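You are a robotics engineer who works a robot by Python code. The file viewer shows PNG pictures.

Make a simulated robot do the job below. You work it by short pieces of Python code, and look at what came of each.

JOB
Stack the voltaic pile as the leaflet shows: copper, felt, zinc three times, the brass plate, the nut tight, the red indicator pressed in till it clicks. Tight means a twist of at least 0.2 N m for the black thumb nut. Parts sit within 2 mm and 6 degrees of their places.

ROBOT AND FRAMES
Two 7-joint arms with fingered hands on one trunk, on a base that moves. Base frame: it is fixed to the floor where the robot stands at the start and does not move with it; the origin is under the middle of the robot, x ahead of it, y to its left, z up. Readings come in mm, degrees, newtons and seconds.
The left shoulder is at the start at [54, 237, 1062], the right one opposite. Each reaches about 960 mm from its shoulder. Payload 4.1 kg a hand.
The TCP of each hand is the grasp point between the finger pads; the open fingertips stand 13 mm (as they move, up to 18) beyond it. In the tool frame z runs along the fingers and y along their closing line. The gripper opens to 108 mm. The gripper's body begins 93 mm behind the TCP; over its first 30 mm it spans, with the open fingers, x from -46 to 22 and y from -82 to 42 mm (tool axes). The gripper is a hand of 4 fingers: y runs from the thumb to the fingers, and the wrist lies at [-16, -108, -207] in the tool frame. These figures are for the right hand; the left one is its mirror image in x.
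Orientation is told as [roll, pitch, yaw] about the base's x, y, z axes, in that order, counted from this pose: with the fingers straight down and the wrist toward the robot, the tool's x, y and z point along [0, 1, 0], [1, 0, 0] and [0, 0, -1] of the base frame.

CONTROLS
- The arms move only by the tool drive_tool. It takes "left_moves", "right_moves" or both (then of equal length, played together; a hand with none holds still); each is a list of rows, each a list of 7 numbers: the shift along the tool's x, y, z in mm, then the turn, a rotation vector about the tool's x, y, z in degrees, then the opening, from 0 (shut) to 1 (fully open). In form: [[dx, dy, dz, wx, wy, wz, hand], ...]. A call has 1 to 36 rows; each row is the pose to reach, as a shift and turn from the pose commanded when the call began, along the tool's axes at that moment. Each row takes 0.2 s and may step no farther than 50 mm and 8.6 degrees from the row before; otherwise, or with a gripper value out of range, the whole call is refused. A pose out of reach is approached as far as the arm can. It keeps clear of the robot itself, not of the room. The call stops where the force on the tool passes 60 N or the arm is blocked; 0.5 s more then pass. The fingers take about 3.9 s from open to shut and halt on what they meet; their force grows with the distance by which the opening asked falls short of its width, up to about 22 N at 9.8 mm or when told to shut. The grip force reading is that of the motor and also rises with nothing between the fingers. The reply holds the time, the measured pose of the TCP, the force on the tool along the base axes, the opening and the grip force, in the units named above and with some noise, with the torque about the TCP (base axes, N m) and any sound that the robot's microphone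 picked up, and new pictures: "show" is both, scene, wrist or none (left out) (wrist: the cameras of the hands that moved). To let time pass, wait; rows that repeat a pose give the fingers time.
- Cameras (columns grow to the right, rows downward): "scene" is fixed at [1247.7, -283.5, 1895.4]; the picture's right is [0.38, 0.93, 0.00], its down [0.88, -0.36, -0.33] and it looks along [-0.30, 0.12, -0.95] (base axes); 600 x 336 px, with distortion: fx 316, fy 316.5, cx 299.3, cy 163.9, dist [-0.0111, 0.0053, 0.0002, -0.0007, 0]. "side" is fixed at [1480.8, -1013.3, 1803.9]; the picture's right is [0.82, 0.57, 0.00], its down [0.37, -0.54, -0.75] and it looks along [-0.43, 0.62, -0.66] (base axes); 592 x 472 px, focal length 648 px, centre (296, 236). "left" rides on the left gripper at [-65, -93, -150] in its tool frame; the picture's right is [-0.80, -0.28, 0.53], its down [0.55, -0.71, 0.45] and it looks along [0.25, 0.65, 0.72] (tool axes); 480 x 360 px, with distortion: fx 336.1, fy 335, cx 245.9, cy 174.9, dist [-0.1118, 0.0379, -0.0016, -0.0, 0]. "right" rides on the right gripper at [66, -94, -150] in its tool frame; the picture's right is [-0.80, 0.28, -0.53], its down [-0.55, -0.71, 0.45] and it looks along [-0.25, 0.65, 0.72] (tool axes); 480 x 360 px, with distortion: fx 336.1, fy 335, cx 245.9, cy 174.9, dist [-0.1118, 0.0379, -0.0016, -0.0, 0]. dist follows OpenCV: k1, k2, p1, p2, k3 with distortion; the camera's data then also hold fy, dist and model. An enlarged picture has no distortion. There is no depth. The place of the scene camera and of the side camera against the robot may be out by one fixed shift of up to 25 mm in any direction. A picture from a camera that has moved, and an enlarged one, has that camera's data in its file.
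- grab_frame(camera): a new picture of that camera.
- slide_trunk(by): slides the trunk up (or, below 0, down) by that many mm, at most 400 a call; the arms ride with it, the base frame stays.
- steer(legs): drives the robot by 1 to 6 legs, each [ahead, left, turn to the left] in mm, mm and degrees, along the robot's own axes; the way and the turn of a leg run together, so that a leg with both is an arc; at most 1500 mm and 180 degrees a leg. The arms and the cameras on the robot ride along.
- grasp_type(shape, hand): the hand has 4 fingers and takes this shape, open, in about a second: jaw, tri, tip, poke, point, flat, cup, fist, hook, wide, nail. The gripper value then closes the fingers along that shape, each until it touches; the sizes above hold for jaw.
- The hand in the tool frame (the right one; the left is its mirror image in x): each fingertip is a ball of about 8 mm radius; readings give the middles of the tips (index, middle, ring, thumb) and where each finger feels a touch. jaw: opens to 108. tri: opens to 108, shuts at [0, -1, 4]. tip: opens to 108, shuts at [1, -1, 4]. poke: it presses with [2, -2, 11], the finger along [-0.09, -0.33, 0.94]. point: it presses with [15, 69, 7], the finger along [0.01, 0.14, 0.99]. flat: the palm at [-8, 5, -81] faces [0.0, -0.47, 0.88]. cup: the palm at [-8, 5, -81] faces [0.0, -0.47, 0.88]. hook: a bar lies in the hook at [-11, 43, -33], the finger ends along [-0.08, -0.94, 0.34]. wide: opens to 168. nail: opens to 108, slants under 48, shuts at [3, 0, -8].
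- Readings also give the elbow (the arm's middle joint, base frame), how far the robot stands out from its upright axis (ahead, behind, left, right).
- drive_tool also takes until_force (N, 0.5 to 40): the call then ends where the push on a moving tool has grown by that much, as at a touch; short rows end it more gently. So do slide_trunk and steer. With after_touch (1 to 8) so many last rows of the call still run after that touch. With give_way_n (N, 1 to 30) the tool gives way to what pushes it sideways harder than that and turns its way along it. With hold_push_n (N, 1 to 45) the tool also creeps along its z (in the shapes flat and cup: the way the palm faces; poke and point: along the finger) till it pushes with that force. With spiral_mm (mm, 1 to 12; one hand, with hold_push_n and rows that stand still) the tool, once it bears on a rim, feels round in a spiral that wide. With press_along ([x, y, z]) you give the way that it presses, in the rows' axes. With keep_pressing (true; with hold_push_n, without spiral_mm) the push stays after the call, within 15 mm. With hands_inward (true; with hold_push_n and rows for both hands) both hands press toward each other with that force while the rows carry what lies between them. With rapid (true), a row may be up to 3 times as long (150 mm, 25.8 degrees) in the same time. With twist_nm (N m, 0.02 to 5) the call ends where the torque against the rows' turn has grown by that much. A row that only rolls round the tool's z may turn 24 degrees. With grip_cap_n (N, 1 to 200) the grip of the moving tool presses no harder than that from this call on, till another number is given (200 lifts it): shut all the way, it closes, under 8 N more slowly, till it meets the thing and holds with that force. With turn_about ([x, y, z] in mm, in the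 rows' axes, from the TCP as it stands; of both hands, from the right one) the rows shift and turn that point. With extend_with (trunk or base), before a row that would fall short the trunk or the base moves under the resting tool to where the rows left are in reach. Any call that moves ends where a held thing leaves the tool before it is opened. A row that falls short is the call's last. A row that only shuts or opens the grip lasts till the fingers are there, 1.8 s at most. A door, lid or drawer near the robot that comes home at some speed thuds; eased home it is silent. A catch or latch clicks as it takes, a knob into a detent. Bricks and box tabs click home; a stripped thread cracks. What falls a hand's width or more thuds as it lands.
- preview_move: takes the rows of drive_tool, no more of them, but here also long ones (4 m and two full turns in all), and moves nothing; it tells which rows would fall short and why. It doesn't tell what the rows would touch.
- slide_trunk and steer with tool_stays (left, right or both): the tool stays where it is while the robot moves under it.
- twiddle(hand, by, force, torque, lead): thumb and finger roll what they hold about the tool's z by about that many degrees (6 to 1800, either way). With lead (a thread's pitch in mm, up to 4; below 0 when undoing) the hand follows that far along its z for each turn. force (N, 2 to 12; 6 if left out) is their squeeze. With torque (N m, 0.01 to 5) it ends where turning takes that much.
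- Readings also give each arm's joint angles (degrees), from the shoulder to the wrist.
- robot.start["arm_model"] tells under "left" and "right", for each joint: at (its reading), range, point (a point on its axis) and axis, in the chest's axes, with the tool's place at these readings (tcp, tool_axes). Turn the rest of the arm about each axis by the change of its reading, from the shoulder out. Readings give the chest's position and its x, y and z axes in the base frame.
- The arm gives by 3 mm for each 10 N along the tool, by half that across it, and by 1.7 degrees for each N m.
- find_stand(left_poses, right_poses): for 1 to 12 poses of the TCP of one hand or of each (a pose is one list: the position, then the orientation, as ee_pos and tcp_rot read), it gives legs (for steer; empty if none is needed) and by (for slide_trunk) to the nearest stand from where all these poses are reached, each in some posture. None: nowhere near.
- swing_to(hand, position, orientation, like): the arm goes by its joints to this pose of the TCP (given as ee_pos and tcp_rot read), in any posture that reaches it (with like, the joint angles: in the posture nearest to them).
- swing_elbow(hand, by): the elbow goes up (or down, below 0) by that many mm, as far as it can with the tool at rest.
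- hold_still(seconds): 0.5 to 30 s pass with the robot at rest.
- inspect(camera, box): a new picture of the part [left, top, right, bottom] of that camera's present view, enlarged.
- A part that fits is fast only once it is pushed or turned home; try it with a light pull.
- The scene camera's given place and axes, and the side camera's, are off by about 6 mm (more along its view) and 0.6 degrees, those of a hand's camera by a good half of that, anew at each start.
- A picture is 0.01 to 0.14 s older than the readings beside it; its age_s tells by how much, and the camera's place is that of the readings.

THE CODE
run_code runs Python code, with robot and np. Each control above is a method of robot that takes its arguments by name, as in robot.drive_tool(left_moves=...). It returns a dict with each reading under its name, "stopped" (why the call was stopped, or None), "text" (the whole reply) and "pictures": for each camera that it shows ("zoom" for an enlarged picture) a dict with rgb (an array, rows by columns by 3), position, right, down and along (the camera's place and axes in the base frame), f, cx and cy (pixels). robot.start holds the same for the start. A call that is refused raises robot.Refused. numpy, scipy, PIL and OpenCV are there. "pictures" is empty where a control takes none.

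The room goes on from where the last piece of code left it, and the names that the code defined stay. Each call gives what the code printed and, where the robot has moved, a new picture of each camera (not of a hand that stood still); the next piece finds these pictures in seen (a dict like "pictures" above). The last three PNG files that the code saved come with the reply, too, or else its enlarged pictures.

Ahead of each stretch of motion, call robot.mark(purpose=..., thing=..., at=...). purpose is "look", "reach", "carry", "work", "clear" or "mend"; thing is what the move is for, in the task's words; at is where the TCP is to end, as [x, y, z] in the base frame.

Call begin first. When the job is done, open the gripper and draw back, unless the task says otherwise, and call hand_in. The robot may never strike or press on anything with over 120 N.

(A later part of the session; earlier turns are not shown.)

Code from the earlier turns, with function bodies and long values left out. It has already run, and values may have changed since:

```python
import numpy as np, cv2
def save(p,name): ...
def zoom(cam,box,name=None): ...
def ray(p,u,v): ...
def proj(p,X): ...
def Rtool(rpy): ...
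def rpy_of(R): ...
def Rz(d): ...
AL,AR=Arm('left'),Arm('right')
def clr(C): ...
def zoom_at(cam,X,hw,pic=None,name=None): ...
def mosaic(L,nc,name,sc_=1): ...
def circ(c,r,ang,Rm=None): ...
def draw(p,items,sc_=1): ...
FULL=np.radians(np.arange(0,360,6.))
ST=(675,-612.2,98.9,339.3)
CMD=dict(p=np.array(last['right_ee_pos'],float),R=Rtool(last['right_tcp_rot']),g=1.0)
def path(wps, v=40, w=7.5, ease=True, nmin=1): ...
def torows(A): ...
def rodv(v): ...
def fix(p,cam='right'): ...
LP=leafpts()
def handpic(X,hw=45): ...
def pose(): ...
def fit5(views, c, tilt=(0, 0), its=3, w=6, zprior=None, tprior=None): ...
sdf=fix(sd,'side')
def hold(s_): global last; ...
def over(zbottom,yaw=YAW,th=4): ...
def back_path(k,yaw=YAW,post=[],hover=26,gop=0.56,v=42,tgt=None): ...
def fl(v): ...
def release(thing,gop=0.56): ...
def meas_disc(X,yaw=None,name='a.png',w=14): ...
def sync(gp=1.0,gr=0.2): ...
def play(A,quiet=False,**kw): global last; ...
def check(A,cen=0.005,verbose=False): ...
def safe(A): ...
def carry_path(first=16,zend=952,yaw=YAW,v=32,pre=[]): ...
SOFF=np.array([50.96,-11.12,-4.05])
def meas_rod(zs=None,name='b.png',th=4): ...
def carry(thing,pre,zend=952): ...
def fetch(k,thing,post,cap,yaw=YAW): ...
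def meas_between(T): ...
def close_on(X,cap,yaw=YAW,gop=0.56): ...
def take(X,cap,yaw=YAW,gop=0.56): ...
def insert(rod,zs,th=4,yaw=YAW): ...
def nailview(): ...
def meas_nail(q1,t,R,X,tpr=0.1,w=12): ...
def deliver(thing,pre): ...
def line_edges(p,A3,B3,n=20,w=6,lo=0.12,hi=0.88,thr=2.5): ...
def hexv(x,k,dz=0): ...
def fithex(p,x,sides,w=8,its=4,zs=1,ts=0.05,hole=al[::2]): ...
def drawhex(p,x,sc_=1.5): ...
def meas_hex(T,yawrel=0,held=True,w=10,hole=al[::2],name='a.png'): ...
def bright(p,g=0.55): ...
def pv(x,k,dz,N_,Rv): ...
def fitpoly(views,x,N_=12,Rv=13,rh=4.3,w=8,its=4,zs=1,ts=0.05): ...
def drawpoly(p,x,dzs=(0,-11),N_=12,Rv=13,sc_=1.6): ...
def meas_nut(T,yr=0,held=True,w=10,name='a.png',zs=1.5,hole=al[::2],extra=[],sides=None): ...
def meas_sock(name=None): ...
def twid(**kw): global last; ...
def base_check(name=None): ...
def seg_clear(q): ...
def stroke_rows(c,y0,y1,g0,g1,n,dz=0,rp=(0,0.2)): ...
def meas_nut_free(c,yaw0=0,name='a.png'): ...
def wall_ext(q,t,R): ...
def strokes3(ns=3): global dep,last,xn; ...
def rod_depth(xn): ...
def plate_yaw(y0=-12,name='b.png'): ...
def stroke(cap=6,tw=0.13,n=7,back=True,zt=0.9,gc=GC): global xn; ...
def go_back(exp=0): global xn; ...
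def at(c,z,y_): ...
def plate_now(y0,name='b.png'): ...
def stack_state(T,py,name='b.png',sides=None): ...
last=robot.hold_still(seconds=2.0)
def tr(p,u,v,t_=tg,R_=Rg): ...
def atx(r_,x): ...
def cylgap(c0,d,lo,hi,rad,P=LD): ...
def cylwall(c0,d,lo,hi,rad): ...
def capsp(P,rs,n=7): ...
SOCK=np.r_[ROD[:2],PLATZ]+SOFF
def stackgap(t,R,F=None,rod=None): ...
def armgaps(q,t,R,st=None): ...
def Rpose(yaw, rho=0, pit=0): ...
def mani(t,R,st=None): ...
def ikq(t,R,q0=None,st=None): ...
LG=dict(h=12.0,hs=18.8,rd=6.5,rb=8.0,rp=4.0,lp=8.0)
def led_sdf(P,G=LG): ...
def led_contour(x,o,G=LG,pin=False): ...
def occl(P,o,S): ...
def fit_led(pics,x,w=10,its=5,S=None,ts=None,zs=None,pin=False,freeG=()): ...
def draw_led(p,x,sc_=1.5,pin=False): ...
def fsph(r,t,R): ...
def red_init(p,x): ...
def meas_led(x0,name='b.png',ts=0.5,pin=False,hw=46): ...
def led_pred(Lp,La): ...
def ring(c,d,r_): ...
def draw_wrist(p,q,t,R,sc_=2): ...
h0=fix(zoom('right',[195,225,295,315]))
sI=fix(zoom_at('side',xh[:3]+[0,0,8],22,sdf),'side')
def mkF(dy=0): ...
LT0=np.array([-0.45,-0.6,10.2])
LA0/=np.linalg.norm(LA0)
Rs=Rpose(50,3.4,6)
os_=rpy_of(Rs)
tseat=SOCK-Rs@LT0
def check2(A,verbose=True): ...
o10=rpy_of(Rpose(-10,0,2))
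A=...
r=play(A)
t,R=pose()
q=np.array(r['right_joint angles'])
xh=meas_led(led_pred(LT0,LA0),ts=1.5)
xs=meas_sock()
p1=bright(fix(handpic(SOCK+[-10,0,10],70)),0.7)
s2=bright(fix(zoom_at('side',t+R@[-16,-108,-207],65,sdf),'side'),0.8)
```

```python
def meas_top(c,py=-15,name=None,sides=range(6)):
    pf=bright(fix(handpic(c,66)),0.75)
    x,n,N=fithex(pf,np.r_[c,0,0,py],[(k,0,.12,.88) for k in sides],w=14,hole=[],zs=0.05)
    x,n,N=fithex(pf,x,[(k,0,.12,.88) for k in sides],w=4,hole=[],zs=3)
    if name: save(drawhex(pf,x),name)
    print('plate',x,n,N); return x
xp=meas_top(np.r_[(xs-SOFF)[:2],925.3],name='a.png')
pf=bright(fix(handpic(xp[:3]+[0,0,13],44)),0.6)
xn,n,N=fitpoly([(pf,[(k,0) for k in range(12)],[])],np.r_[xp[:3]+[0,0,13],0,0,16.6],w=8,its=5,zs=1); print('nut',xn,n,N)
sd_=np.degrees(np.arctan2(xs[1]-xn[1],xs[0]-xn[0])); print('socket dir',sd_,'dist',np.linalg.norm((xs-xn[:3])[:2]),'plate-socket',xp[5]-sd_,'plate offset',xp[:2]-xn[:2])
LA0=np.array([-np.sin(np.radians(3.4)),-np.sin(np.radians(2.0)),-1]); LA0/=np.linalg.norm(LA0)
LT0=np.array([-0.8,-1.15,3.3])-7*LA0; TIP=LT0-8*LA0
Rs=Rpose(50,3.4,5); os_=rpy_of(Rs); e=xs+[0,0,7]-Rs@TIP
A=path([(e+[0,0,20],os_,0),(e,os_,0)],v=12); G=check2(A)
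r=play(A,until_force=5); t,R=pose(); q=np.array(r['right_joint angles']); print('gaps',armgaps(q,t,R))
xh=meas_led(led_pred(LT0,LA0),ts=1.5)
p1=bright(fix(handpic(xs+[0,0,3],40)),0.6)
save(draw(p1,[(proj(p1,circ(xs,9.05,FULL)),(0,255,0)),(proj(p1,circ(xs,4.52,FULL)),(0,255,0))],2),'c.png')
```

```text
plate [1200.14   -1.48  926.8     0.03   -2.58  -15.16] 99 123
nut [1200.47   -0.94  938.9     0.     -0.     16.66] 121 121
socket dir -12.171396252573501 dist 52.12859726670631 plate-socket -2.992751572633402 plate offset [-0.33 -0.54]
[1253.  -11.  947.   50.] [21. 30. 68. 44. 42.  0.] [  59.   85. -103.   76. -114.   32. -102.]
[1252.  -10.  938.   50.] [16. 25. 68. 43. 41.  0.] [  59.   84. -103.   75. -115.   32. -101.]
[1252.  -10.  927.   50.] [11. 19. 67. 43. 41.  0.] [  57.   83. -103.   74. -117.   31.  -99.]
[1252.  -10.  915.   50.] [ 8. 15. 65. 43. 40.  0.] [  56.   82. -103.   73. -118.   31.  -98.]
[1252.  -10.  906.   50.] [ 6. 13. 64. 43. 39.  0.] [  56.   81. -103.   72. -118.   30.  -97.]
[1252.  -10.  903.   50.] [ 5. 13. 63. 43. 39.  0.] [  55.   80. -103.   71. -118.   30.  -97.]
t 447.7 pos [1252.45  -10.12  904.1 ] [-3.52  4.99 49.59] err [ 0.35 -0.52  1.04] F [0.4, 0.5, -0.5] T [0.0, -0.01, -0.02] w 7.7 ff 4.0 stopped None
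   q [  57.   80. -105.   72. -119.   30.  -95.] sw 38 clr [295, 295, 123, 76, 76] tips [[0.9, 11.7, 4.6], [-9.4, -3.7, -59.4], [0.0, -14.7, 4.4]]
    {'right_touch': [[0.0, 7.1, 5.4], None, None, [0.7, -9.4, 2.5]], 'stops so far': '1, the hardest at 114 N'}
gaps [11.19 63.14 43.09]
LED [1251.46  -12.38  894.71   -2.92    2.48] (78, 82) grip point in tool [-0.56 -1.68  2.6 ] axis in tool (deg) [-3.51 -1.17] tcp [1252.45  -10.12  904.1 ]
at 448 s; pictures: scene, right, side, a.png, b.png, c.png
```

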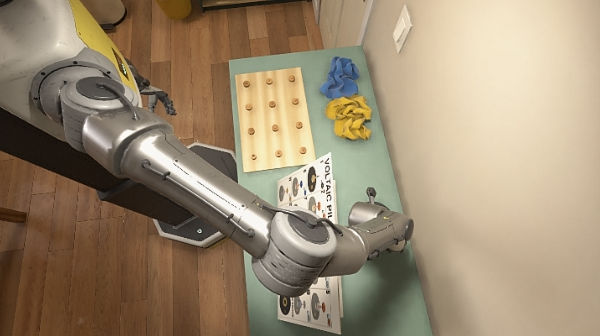

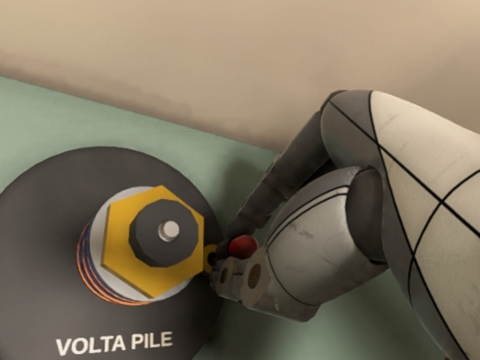

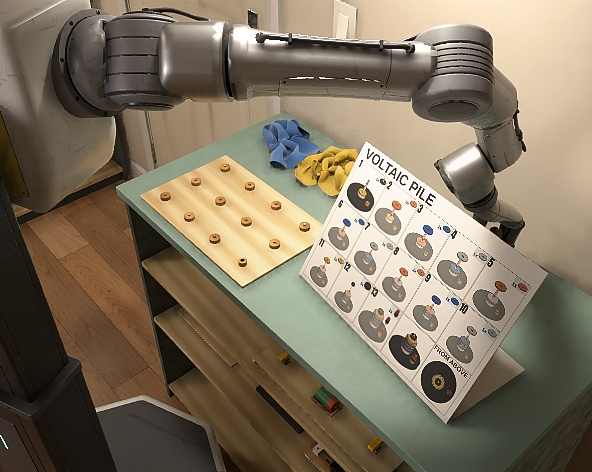

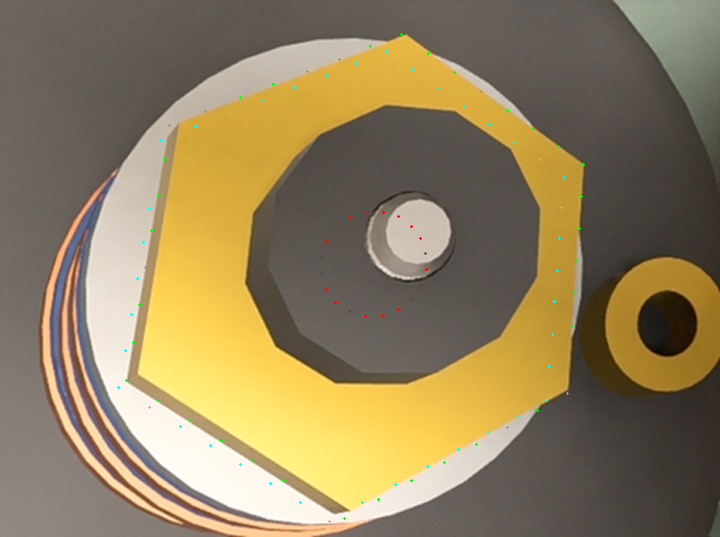

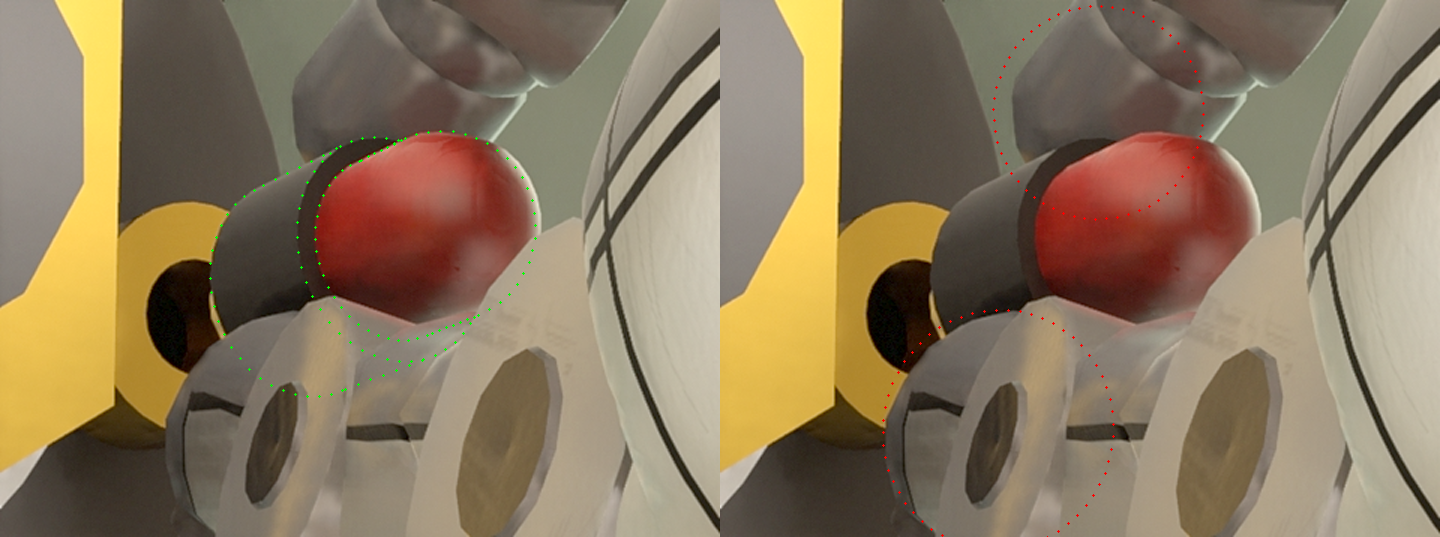

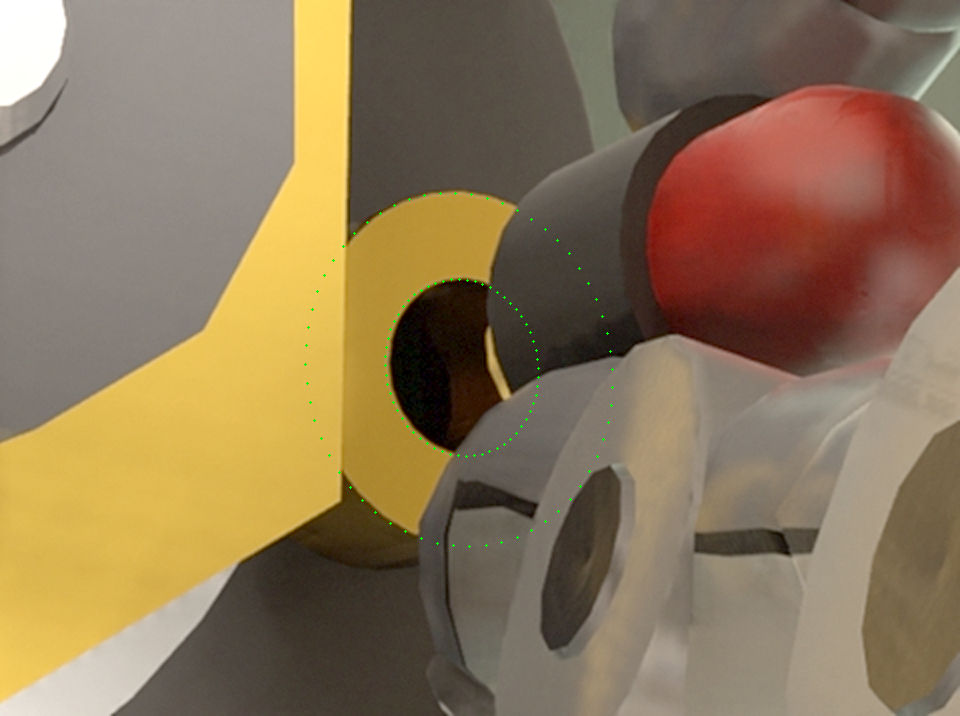

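```python
def meas_rel(xs0,xl,name='c.png'):
    t,R=pose(); pf=bright(fix(handpic(np.r_[(xs0-SOFF)[:2],938.7],56)),0.6)
    xn_,n,N=fitpoly([(pf,[(k,0) for k in range(12)],[])],np.r_[(xs0-SOFF)[:2],938.7,0,0,16.6],w=10,its=5,zs=0.3); 
    xn_,n,N=fitpoly([(pf,[(k,0) for k in range(12)],[])],xn_,w=4,its=3,zs=5); print('nut',xn_,n,N)
    Xs=xn_[:3]+np.r_[50.96,-11.0,-60.9]; p1=bright(fix(handpic(Xs+[0,0,4],40)),0.6)
    S=fsph(last,t,R); S[:,3]+=0.7; a=rodv([xl[3],xl[4],0])[:,2]
    S=np.vstack([S,[np.r_[xl[:3]+a*z_,8.8] for z_ in(2,6,10)],[np.r_[xn_[:3]+Rz(-15)@[10,y_,-13.3],11.3] for y_ in(-10,-5,0,5,10)]])
    an=np.arange(0,360,4.); L=[(r_,0,an[~occl(circ(Xs,r_,np.radians(an)),p1['position'],S)]) for r_ in(9.05,4.52)]; L=[l for l in L if len(l[2])>2]
    xs_=Xs
    if L:
        y,n,N=fit5([(p1,L)],Xs,w=8,its=4,zprior=(Xs[2],0.01),tprior=0.01); xs_=y[:3]; print('socket from nut',Xs,'fit',xs_,n,N)
    P,_,vis=led_contour(xl,p1['position'],LG,True)
    save(draw(p1,[(proj(p1,circ(xs_,9.05,FULL)),(0,255,0)),(proj(p1,circ(xs_,4.52,FULL)),(0,255,0)),(proj(p1,P[vis]),(0,255,255)),(proj(p1,circ(xl[:3]-8*a,4,FULL)),(255,0,255))],2),name)
    return xs_
t,R=pose(); xl=led_pred(LT0,LA0); xs=meas_rel(xs,xl)
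print('tip-socket (adopted)',t+R@TIP-xs,' (fit)',xh[:3]-8*rodv([xh[3],xh[4],0])[:,2]-xs)
```

```text
nut [1200.15   -0.94  939.82   -0.     -0.     16.79] 120 121
socket from nut [1251.11  -11.94  878.92] fit [1251.14  -12.    878.92] 53 53
tip-socket (adopted) [ 0.66 -0.47  7.07]  (fit) [-0.02 -0.79  7.81]
at 448 s; pictures: c.png
```

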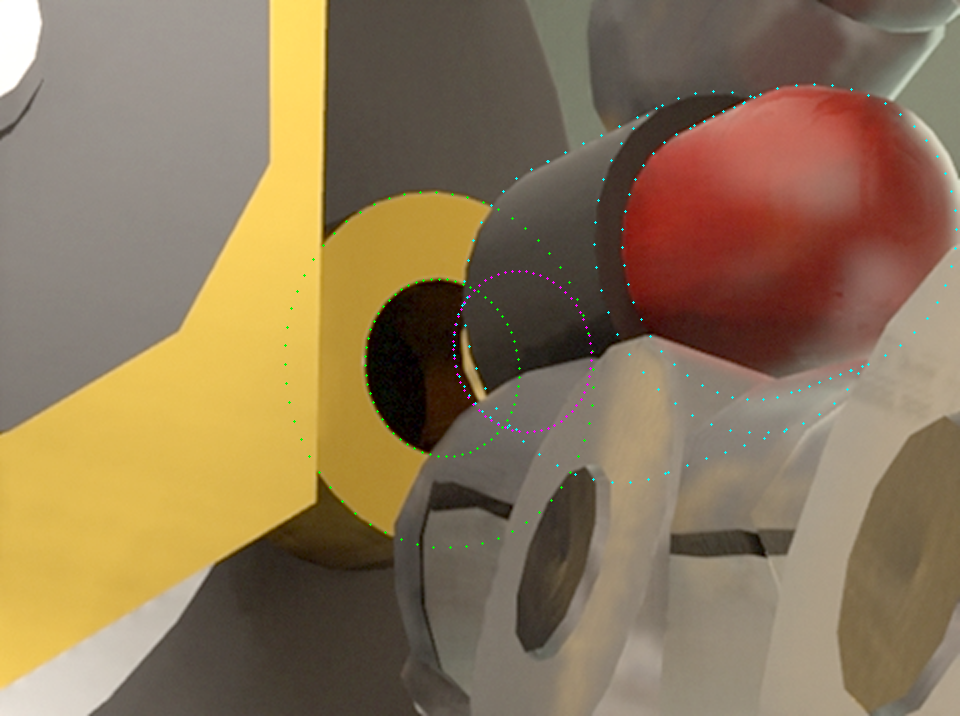

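```python
p0=CMD['p']+[-0.35,0.6,0]
A=[np.r_[p0-[0,0,d],os_,0] for d in(1.5,3.5,5.5,7,8.3,9.6,11,12.4,13.8,15.2)]
r=play(A,until_force=2.5); print(r['text'][-400:])
t,R=pose(); xh=meas_led(led_pred(LT0,LA0),ts=2); xs=meas_rel(xs,xh); print('body bottom - socket',xh[:3]-xs)
```

```text
t 450.6 pos [1251.94   -8.63  888.49] [-3.5   4.99 49.52] err [-0.16  0.89 -0.42] F [0.9, -1.0, 0.6] T [0.03, -0.01, 0.0] w 7.1 ff 4.1 stopped stopped in row 10 (right hand): the force on the tool changed by as much as was asked; the commanded pose now lies on the row's line, as far along as the tool got
   q [  56.   78. -105.   70. -119.   29.  -95.] sw 37 clr [282, 282, 115, 77, 77] tips [[0.7, 11.0, 5.0], [-9.4, -3.7, -59.4], [-0.7, -16.9, 4.3]]
    {'right_touch': [[-0.3, 5.8, 5.2], None, None, [0.0, -10.8, 3.1]], 'heard': 'snap', 'stops so far': '1, the hardest at 114 N', 'stopped in row 10 (right hand)': "the force on the tool changed by as much as was asked; the commanded pose now lies on the row's line, as far along as the tool got"}
 -615.2, 98.9]
stands out: [563.0, 289.0, 350.0, 727.0]
chest position: [675.9, -612.6, 1395.8]
chest axes: [[-0.1549, 0.9879, -0.0009], [-0.9879, -0.1549, 0.0016], [0.0015, 0.0011, 1.0]]
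heard: snap
stops so far: 1, the hardest at 114 N
stopped in row 10 (right hand): the force on the tool changed by as much as was asked; the commanded pose now lies on the row's line, as far along as the tool got
LED [1250.32   -9.92  875.94    0.21    9.42] (40, 62) grip point in tool [-0.15 -0.81  5.75] axis in tool (deg) [-10.73   0.99] tcp [1251.94   -8.63  888.49]
nut [1200.42   -0.51  939.13   -0.     -0.     16.54] 122 123
body bottom - socket [-1.06  1.6  -2.29]
at 451 s; pictures: scene, right, side, b.png, c.png
```

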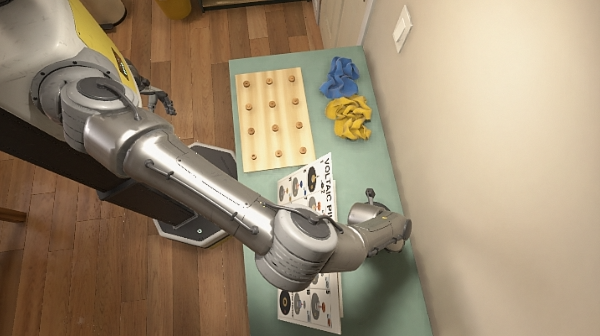

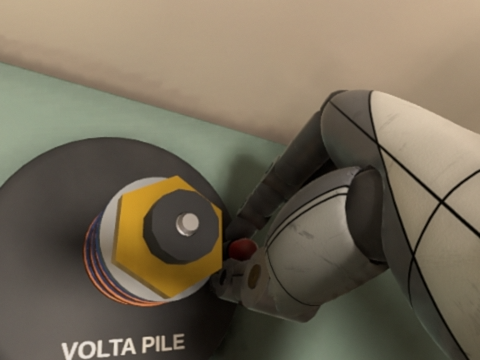

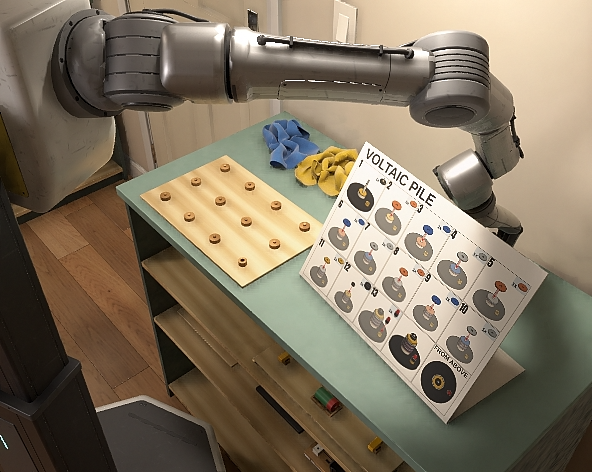

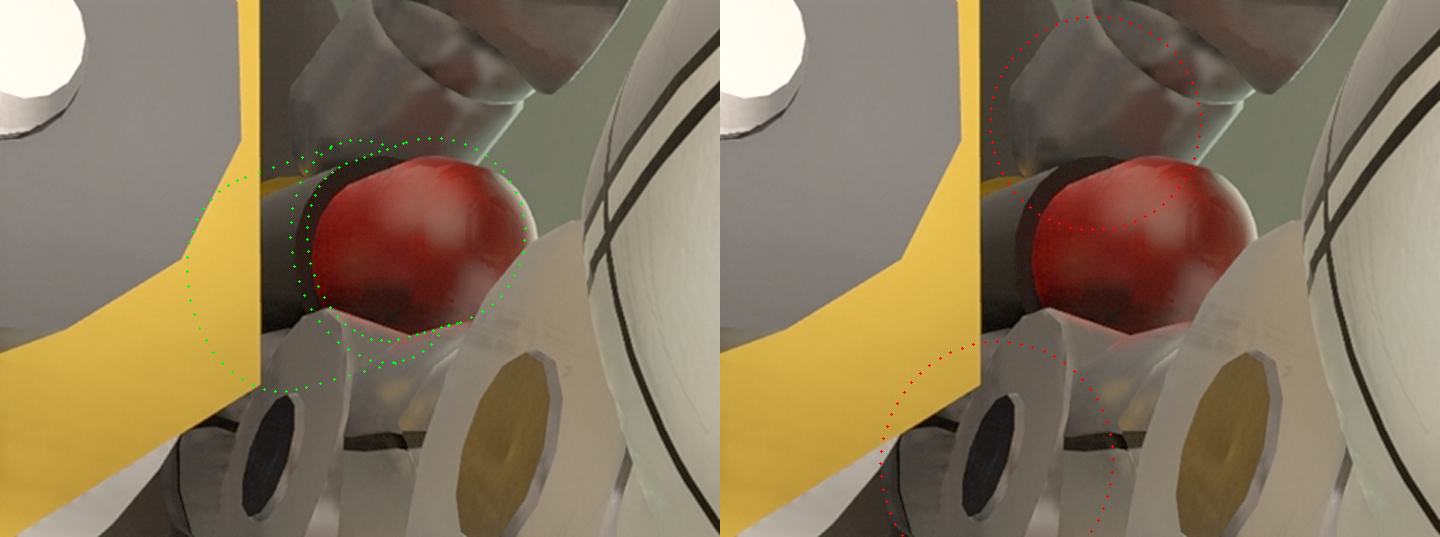

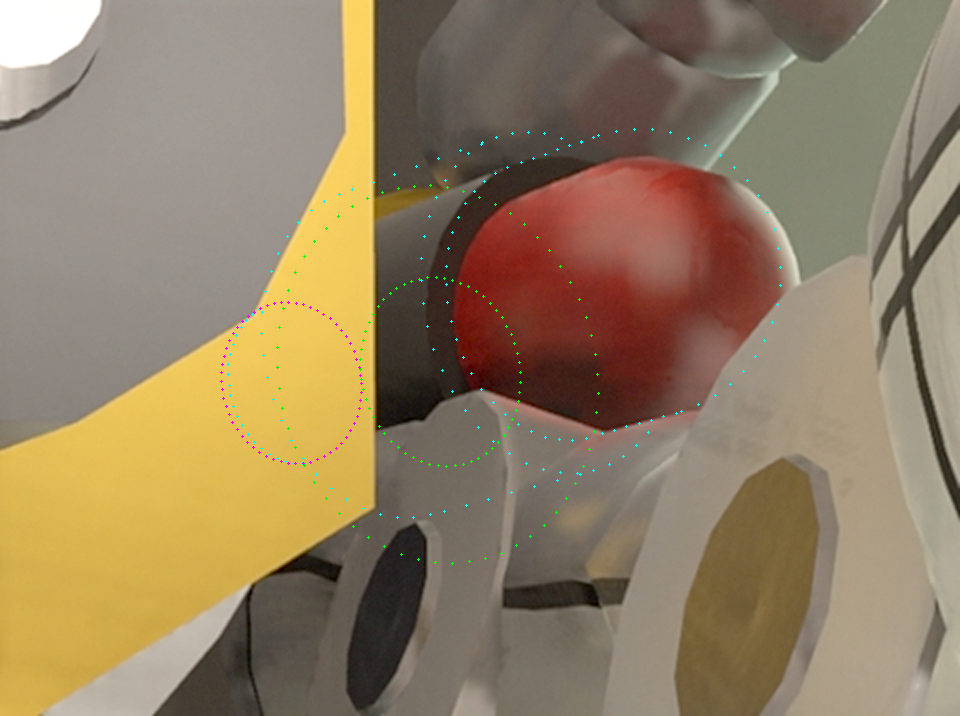

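```python
def seat_view():
    t,R=pose(); c=np.r_[(xs-SOFF)[:2],938.9]; pf=bright(fix(handpic(c,56)),0.6)
    xn_,n,N=fitpoly([(pf,[(k,0) for k in range(12)],[])],np.r_[c,0,0,16.6],w=12,its=5,zs=0.3); xn_,n,N=fitpoly([(pf,[(k,0) for k in range(12)],[])],xn_,w=4,its=3,zs=5)
    Xs=xn_[:3]+np.r_[50.96,-11.0,-60.9]; p1=bright(fix(handpic(Xs+[0,0,10],40)),0.6); print('nut',xn_,n,N,'in tool',R.T@(xn_[:3]-t))
    return draw_led(p1,np.r_[Xs,0,0],1.6)
v0=seat_view()
robot.mark(purpose='work',thing='red indicator',at=fl(CMD['p']+[0,0,2]))
p0=CMD['p'].copy(); o0=rpy_of(CMD['R'])
r=play([np.r_[p0+[0,0,d],o0,0] for d in(0.8,1.6,2.3,2.3,2.3,2.3)],until_force=3.5)
v1=seat_view(); mosaic([v0,v1],2,'c.png')
```

```text
nut [1200.42   -0.52  939.15   -0.      0.     16.64] 122 123 in tool [ 41.43 -31.58 -50.72]
t 452.0 pos [1251.03   -8.46  889.63] [-3.37  4.84 49.55] err [-0.91  0.17 -1.16] F [0.8, -1.7, -1.3] T [0.0, 0.02, 0.04] w 6.2 ff 4.1 stopped stopped in row 5 (right hand): the force on the tool changed by as much as was asked; the commanded pose now lies on the row's line, as far along as the tool got
   q [  56.   79. -105.   70. -120.   29.  -94.] sw 37 clr [283, 283, 116, 77, 77] tips [[1.2, 10.7, 5.3], [-9.4, -3.7, -59.4], [-0.1, -15.8, 3.5]]
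    {'right_mean force': [0.73, -2.26, -3.92], 'right_touch': [[0.7, 5.9, 5.2], None, None, [-0.9, -9.8, 4.1]], 'stops so far': '1, the hardest at 114 N', 'stopped in row 5 (right hand)': "the force on the tool changed by as much as was asked; the commanded pose now lies on the row's line, as far along as the tool got"}
nut [1199.93   -0.32  939.6     0.      0.     16.58] 121 123 in tool [ 41.29 -31.08 -50.03]
at 452 s; pictures: scene, side, c.png
```

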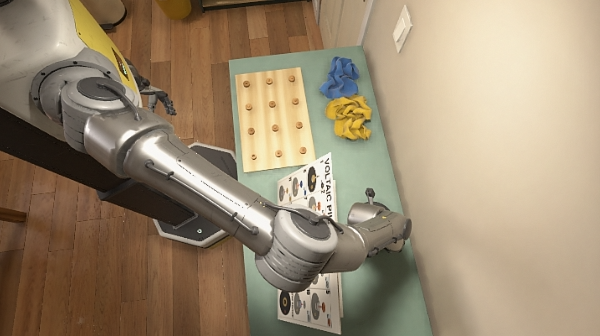

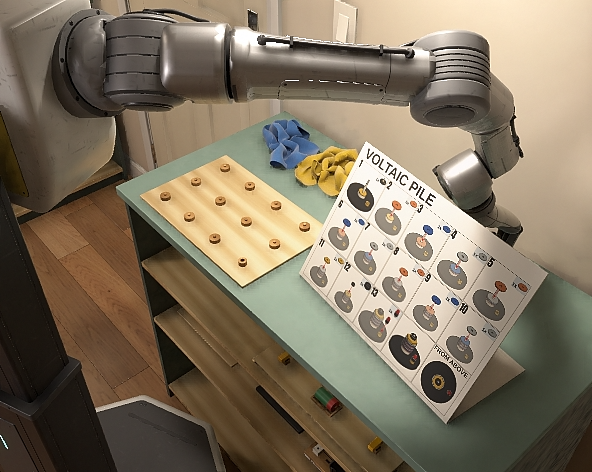

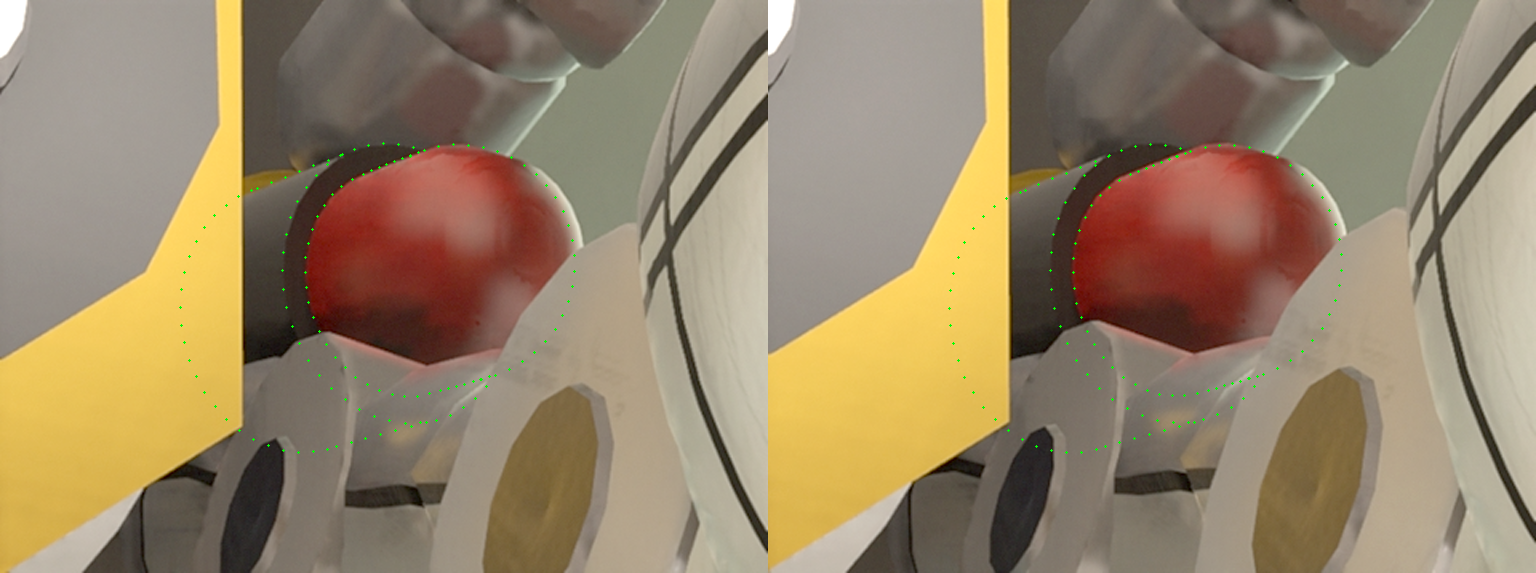

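```python
p0=CMD['p'].copy(); o0=rpy_of(CMD['R']); pend=np.array([1240,-35,1100.])
g_old=CMD['g']; CMD['g']=0.28
B=path([(p0+[0.5,-1,25],o0,0.28),(p0+[0.5,-2,80],o0,0.34),(pend,rpy_of(Rpose(40,3,5)),0.75)],v=20); CMD['g']=g_old
A=np.vstack([np.r_[p0+[0,-0.7,0],o0,0.28],B]); G=check2(A)
assert G[:,1].min()>5 and G[:,2].min()>30 and G[:,3].min()>25 and G[:,5].max()<1
pv_=robot.preview_move(right_moves=torows(A))['text']; print(pv_[:200]); assert pv_.startswith('every row')
robot.mark(purpose='clear',thing='red indicator',at=fl(pend))
r=play(A)
p1=bright(fix(handpic(np.array([1215,-5,905.]),50)),0.75); save(draw(p1,[],2),'c.png')
```

```text
[1251.   -9.  890.   50.] [-2. 10. 61. 43. 37.  0.] [  56.   78. -105.   70. -119.   29.  -95.]
[1251.   -9.  895.   50.] [ 3. 11. 63. 42. 37.  0.] [  56.   79. -105.   70. -119.   29.  -95.]
[1251.   -9.  909.   50.] [ 6. 13. 64. 43. 38.  0.] [  57.   81. -105.   72. -118.   30.  -96.]
[1252.  -10.  928.   50.] [11. 20. 66. 43. 40.  0.] [  59.   83. -105.   75. -117.   31.  -98.]
[1252.  -10.  948.   50.] [20. 29. 69. 43. 42.  0.] [  60.   85. -104.   77. -116.   33.  -99.]
[1252.  -10.  967.   50.] [32. 40. 71. 44. 43.  0.] [  62.   87. -104.   79. -115.   34. -101.]
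[1251.  -11.  987.   49.] [44. 52. 73. 45. 45.  0.] [  63.   90. -104.   81. -114.   36. -102.]
[1250.  -13. 1006.   49.] [58. 66. 73. 47. 47.  0.] [  65.   92. -103.   83. -114.   38. -103.]
[1249.  -16. 1025.   47.] [74. 80. 72. 50. 49.  0.] [  66.   94. -102.   85. -113.   41. -104.]
[1247.  -20. 1044.   46.] [91. 94. 70. 55. 50.  0.] [  68.   96. -101.   87. -112.   44. -103.]
[1245.  -24. 1063.   44.] [109.  99.  67.  60.  52.   0.] [  69.   98. -101.   89. -112.   47. -103.]
[1243.  -29. 1082.   42.] [127. 103.  63.  66.  54.   0.] [  71.  100. -100.   91. -112.   50. -102.]
[1241.  -33. 1095.   40.] [140. 105.  60.  71.  56.   0.] [  72.  101.  -99.   93. -111.   53. -101.]
[1240.  -35. 1100.   40.] [145. 106.  59.  72.  56.   0.] [  72.  101.  -98.   93. -111.   54. -100.]
every row is in reach
right fingertips at the last pose, as now bent (base frame): [[1248.0, -27.0, 1094.0], [1245.0, -39.0, 1160.0], [1255.0, -53.0, 1169.0], [1228.0, -45.0, 1098.0]]
t 456.3 pos [1242.69  -36.9  1099.95] [-3.05  5.02 39.7 ] err [ 2.69 -1.9  -0.05] F [0.6, 0.6, -0.2] T [-0.03, 0.01, 0.02] w 78.9 ff 0.2 stopped None
   q [  72.  102.  -98.   94. -112.   54. -100.] sw 56 clr [422, 422, 256, 210, 141] tips [[0.1, 46.3, 5.1], [-11.0, -4.7, -50.3], [-4.9, -46.5, 2.9]]
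    {'stops so far': '1, the hardest at 114 N'}
at 456 s; pictures: scene, right, side, c.png
```

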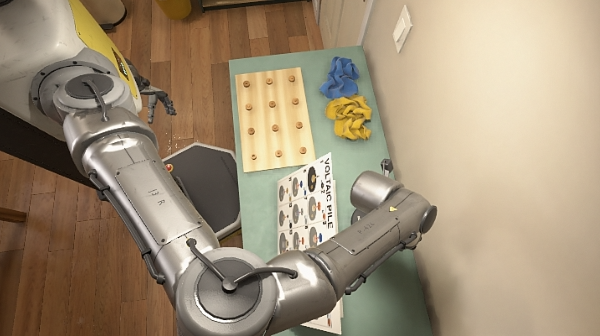

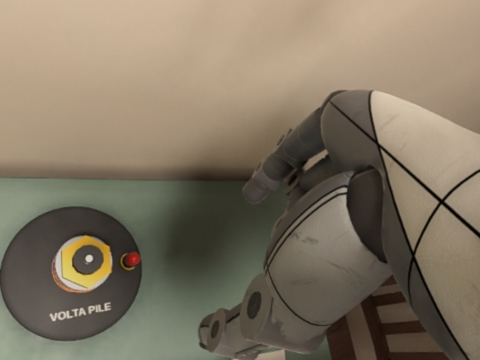

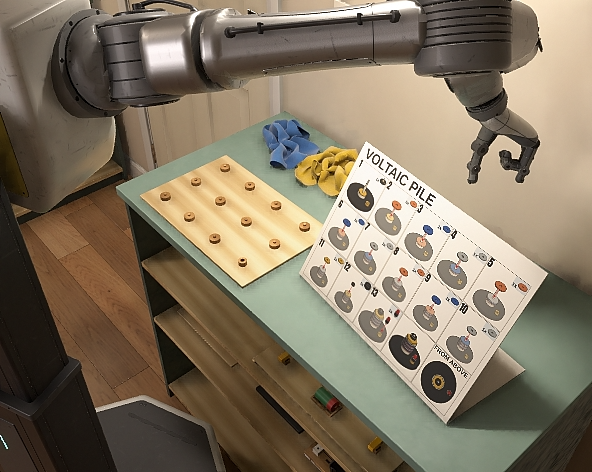

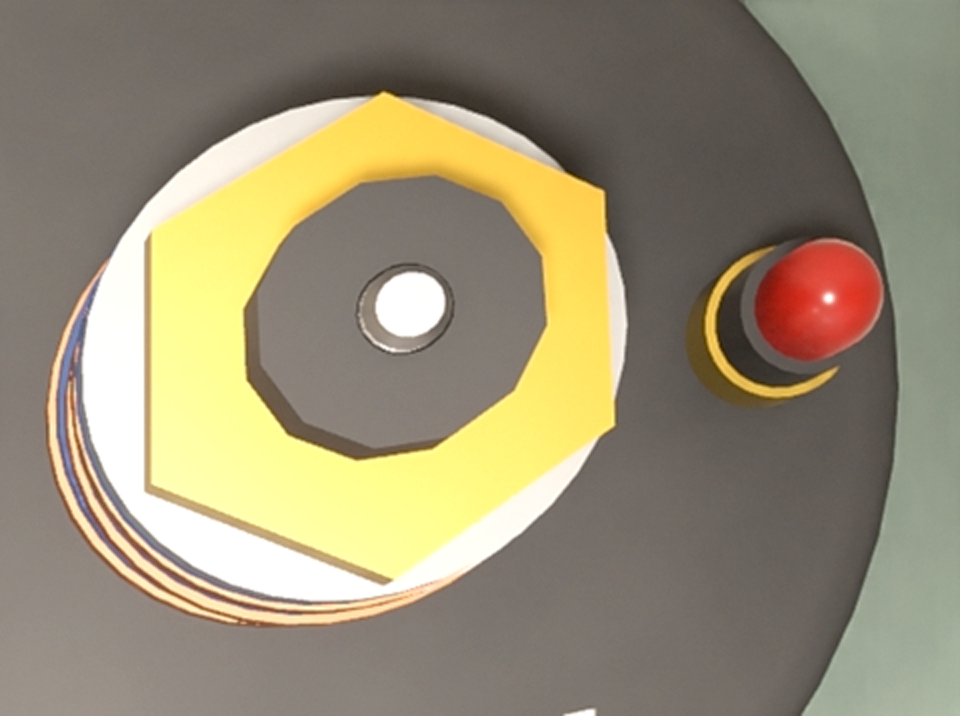

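```python
p1=bright(fix(handpic(np.array([1215,-5,905.]),50)),0.75)
def at_z(p,u,v,z): o,d=ray(p,u,v); return o+d*(z-o[2])/d[2]
c=at_z(p1,405/2,308/2,938.9)
xn,n,N=fitpoly([(p1,[(k,0) for k in range(12)],[])],np.r_[c,0,0,16.6],w=4,its=5,zs=0.3); print('nut',xn,n,N)
xp,n,N=fithex(p1,np.r_[xn[:2],925.5,0,0,-15],[(k,0,.12,.88) for k in range(6)],w=3,hole=[],zs=0.1,ts=0.005); print('plate',xp,n,N)
xz,n,N=fit5([(p1,[(25,0,np.arange(0,360,4.))])],np.r_[xn[:2],918.5],w=4,its=3,zprior=(918.5,0.05),tprior=0.005); print('top zinc',xz,n,N)
xl,n,N=fit_led([p1],np.r_[xn[:3]+[50.96,-11,-60.9],0,0],w=7,zs=0.1,ts=2); print('LED',xl,n,N)
d=p1['position']-xl[:3]; a0=np.degrees(np.arctan2(d[1],d[0]))
xo,n,N=fit5([(p1,[(9.05,0,a0+np.arange(-105,105,4.))])],xl[:3],w=3,its=3,zprior=(xl[2],0.01),tprior=0.01); print('socket',xo,n,N)
sd_=np.degrees(np.arctan2(xo[1]-xn[1],xo[0]-xn[0]))
print('plate angle off %.1f'%(xp[5]-sd_),'plate offset',xp[:2]-xn[:2],'zinc offset',xz[:2]-xn[:2],'LED offset',xl[:2]-xo[:2],'nut-socket %.1f'%(xn[5]-sd_))
b_=fix(zoom('side',[240,100,592,430]),'side'); mosaic([draw_led(p1,xl,1.8),draw(b_,[(proj(b_,LP[:100]),(255,0,0))],1.4)],2,'c.png')
```

```text
nut [1201.04   -0.71  939.75    0.     -0.     16.69] 112 123
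plate [1200.87   -1.33  928.87    0.     -0.    -15.2 ] 96 123
top zinc [1201.02   -0.46  918.52   -0.     -0.  ] 86 91
LED [1252.    -11.71  878.88    0.21   -0.07] 119 143
socket [1251.88  -11.73  878.88   -0.     -0.  ] 56 56
plate angle off -3.0 plate offset [-0.17 -0.61] zinc offset [-0.02  0.25] LED offset [0.11 0.01] nut-socket 28.9
at 456 s; pictures: c.png
```

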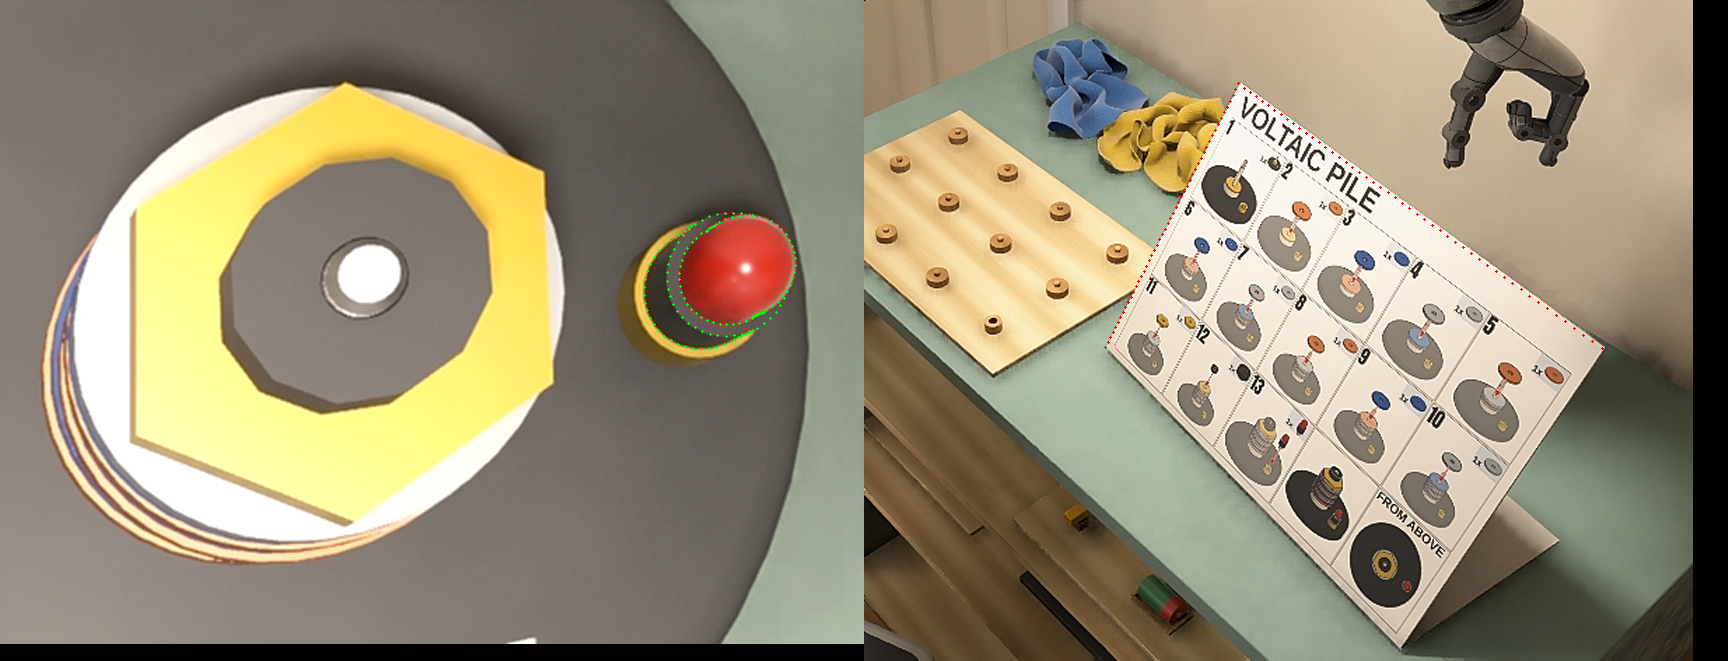

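Request:
hand_in()

```text
Handed in.
```

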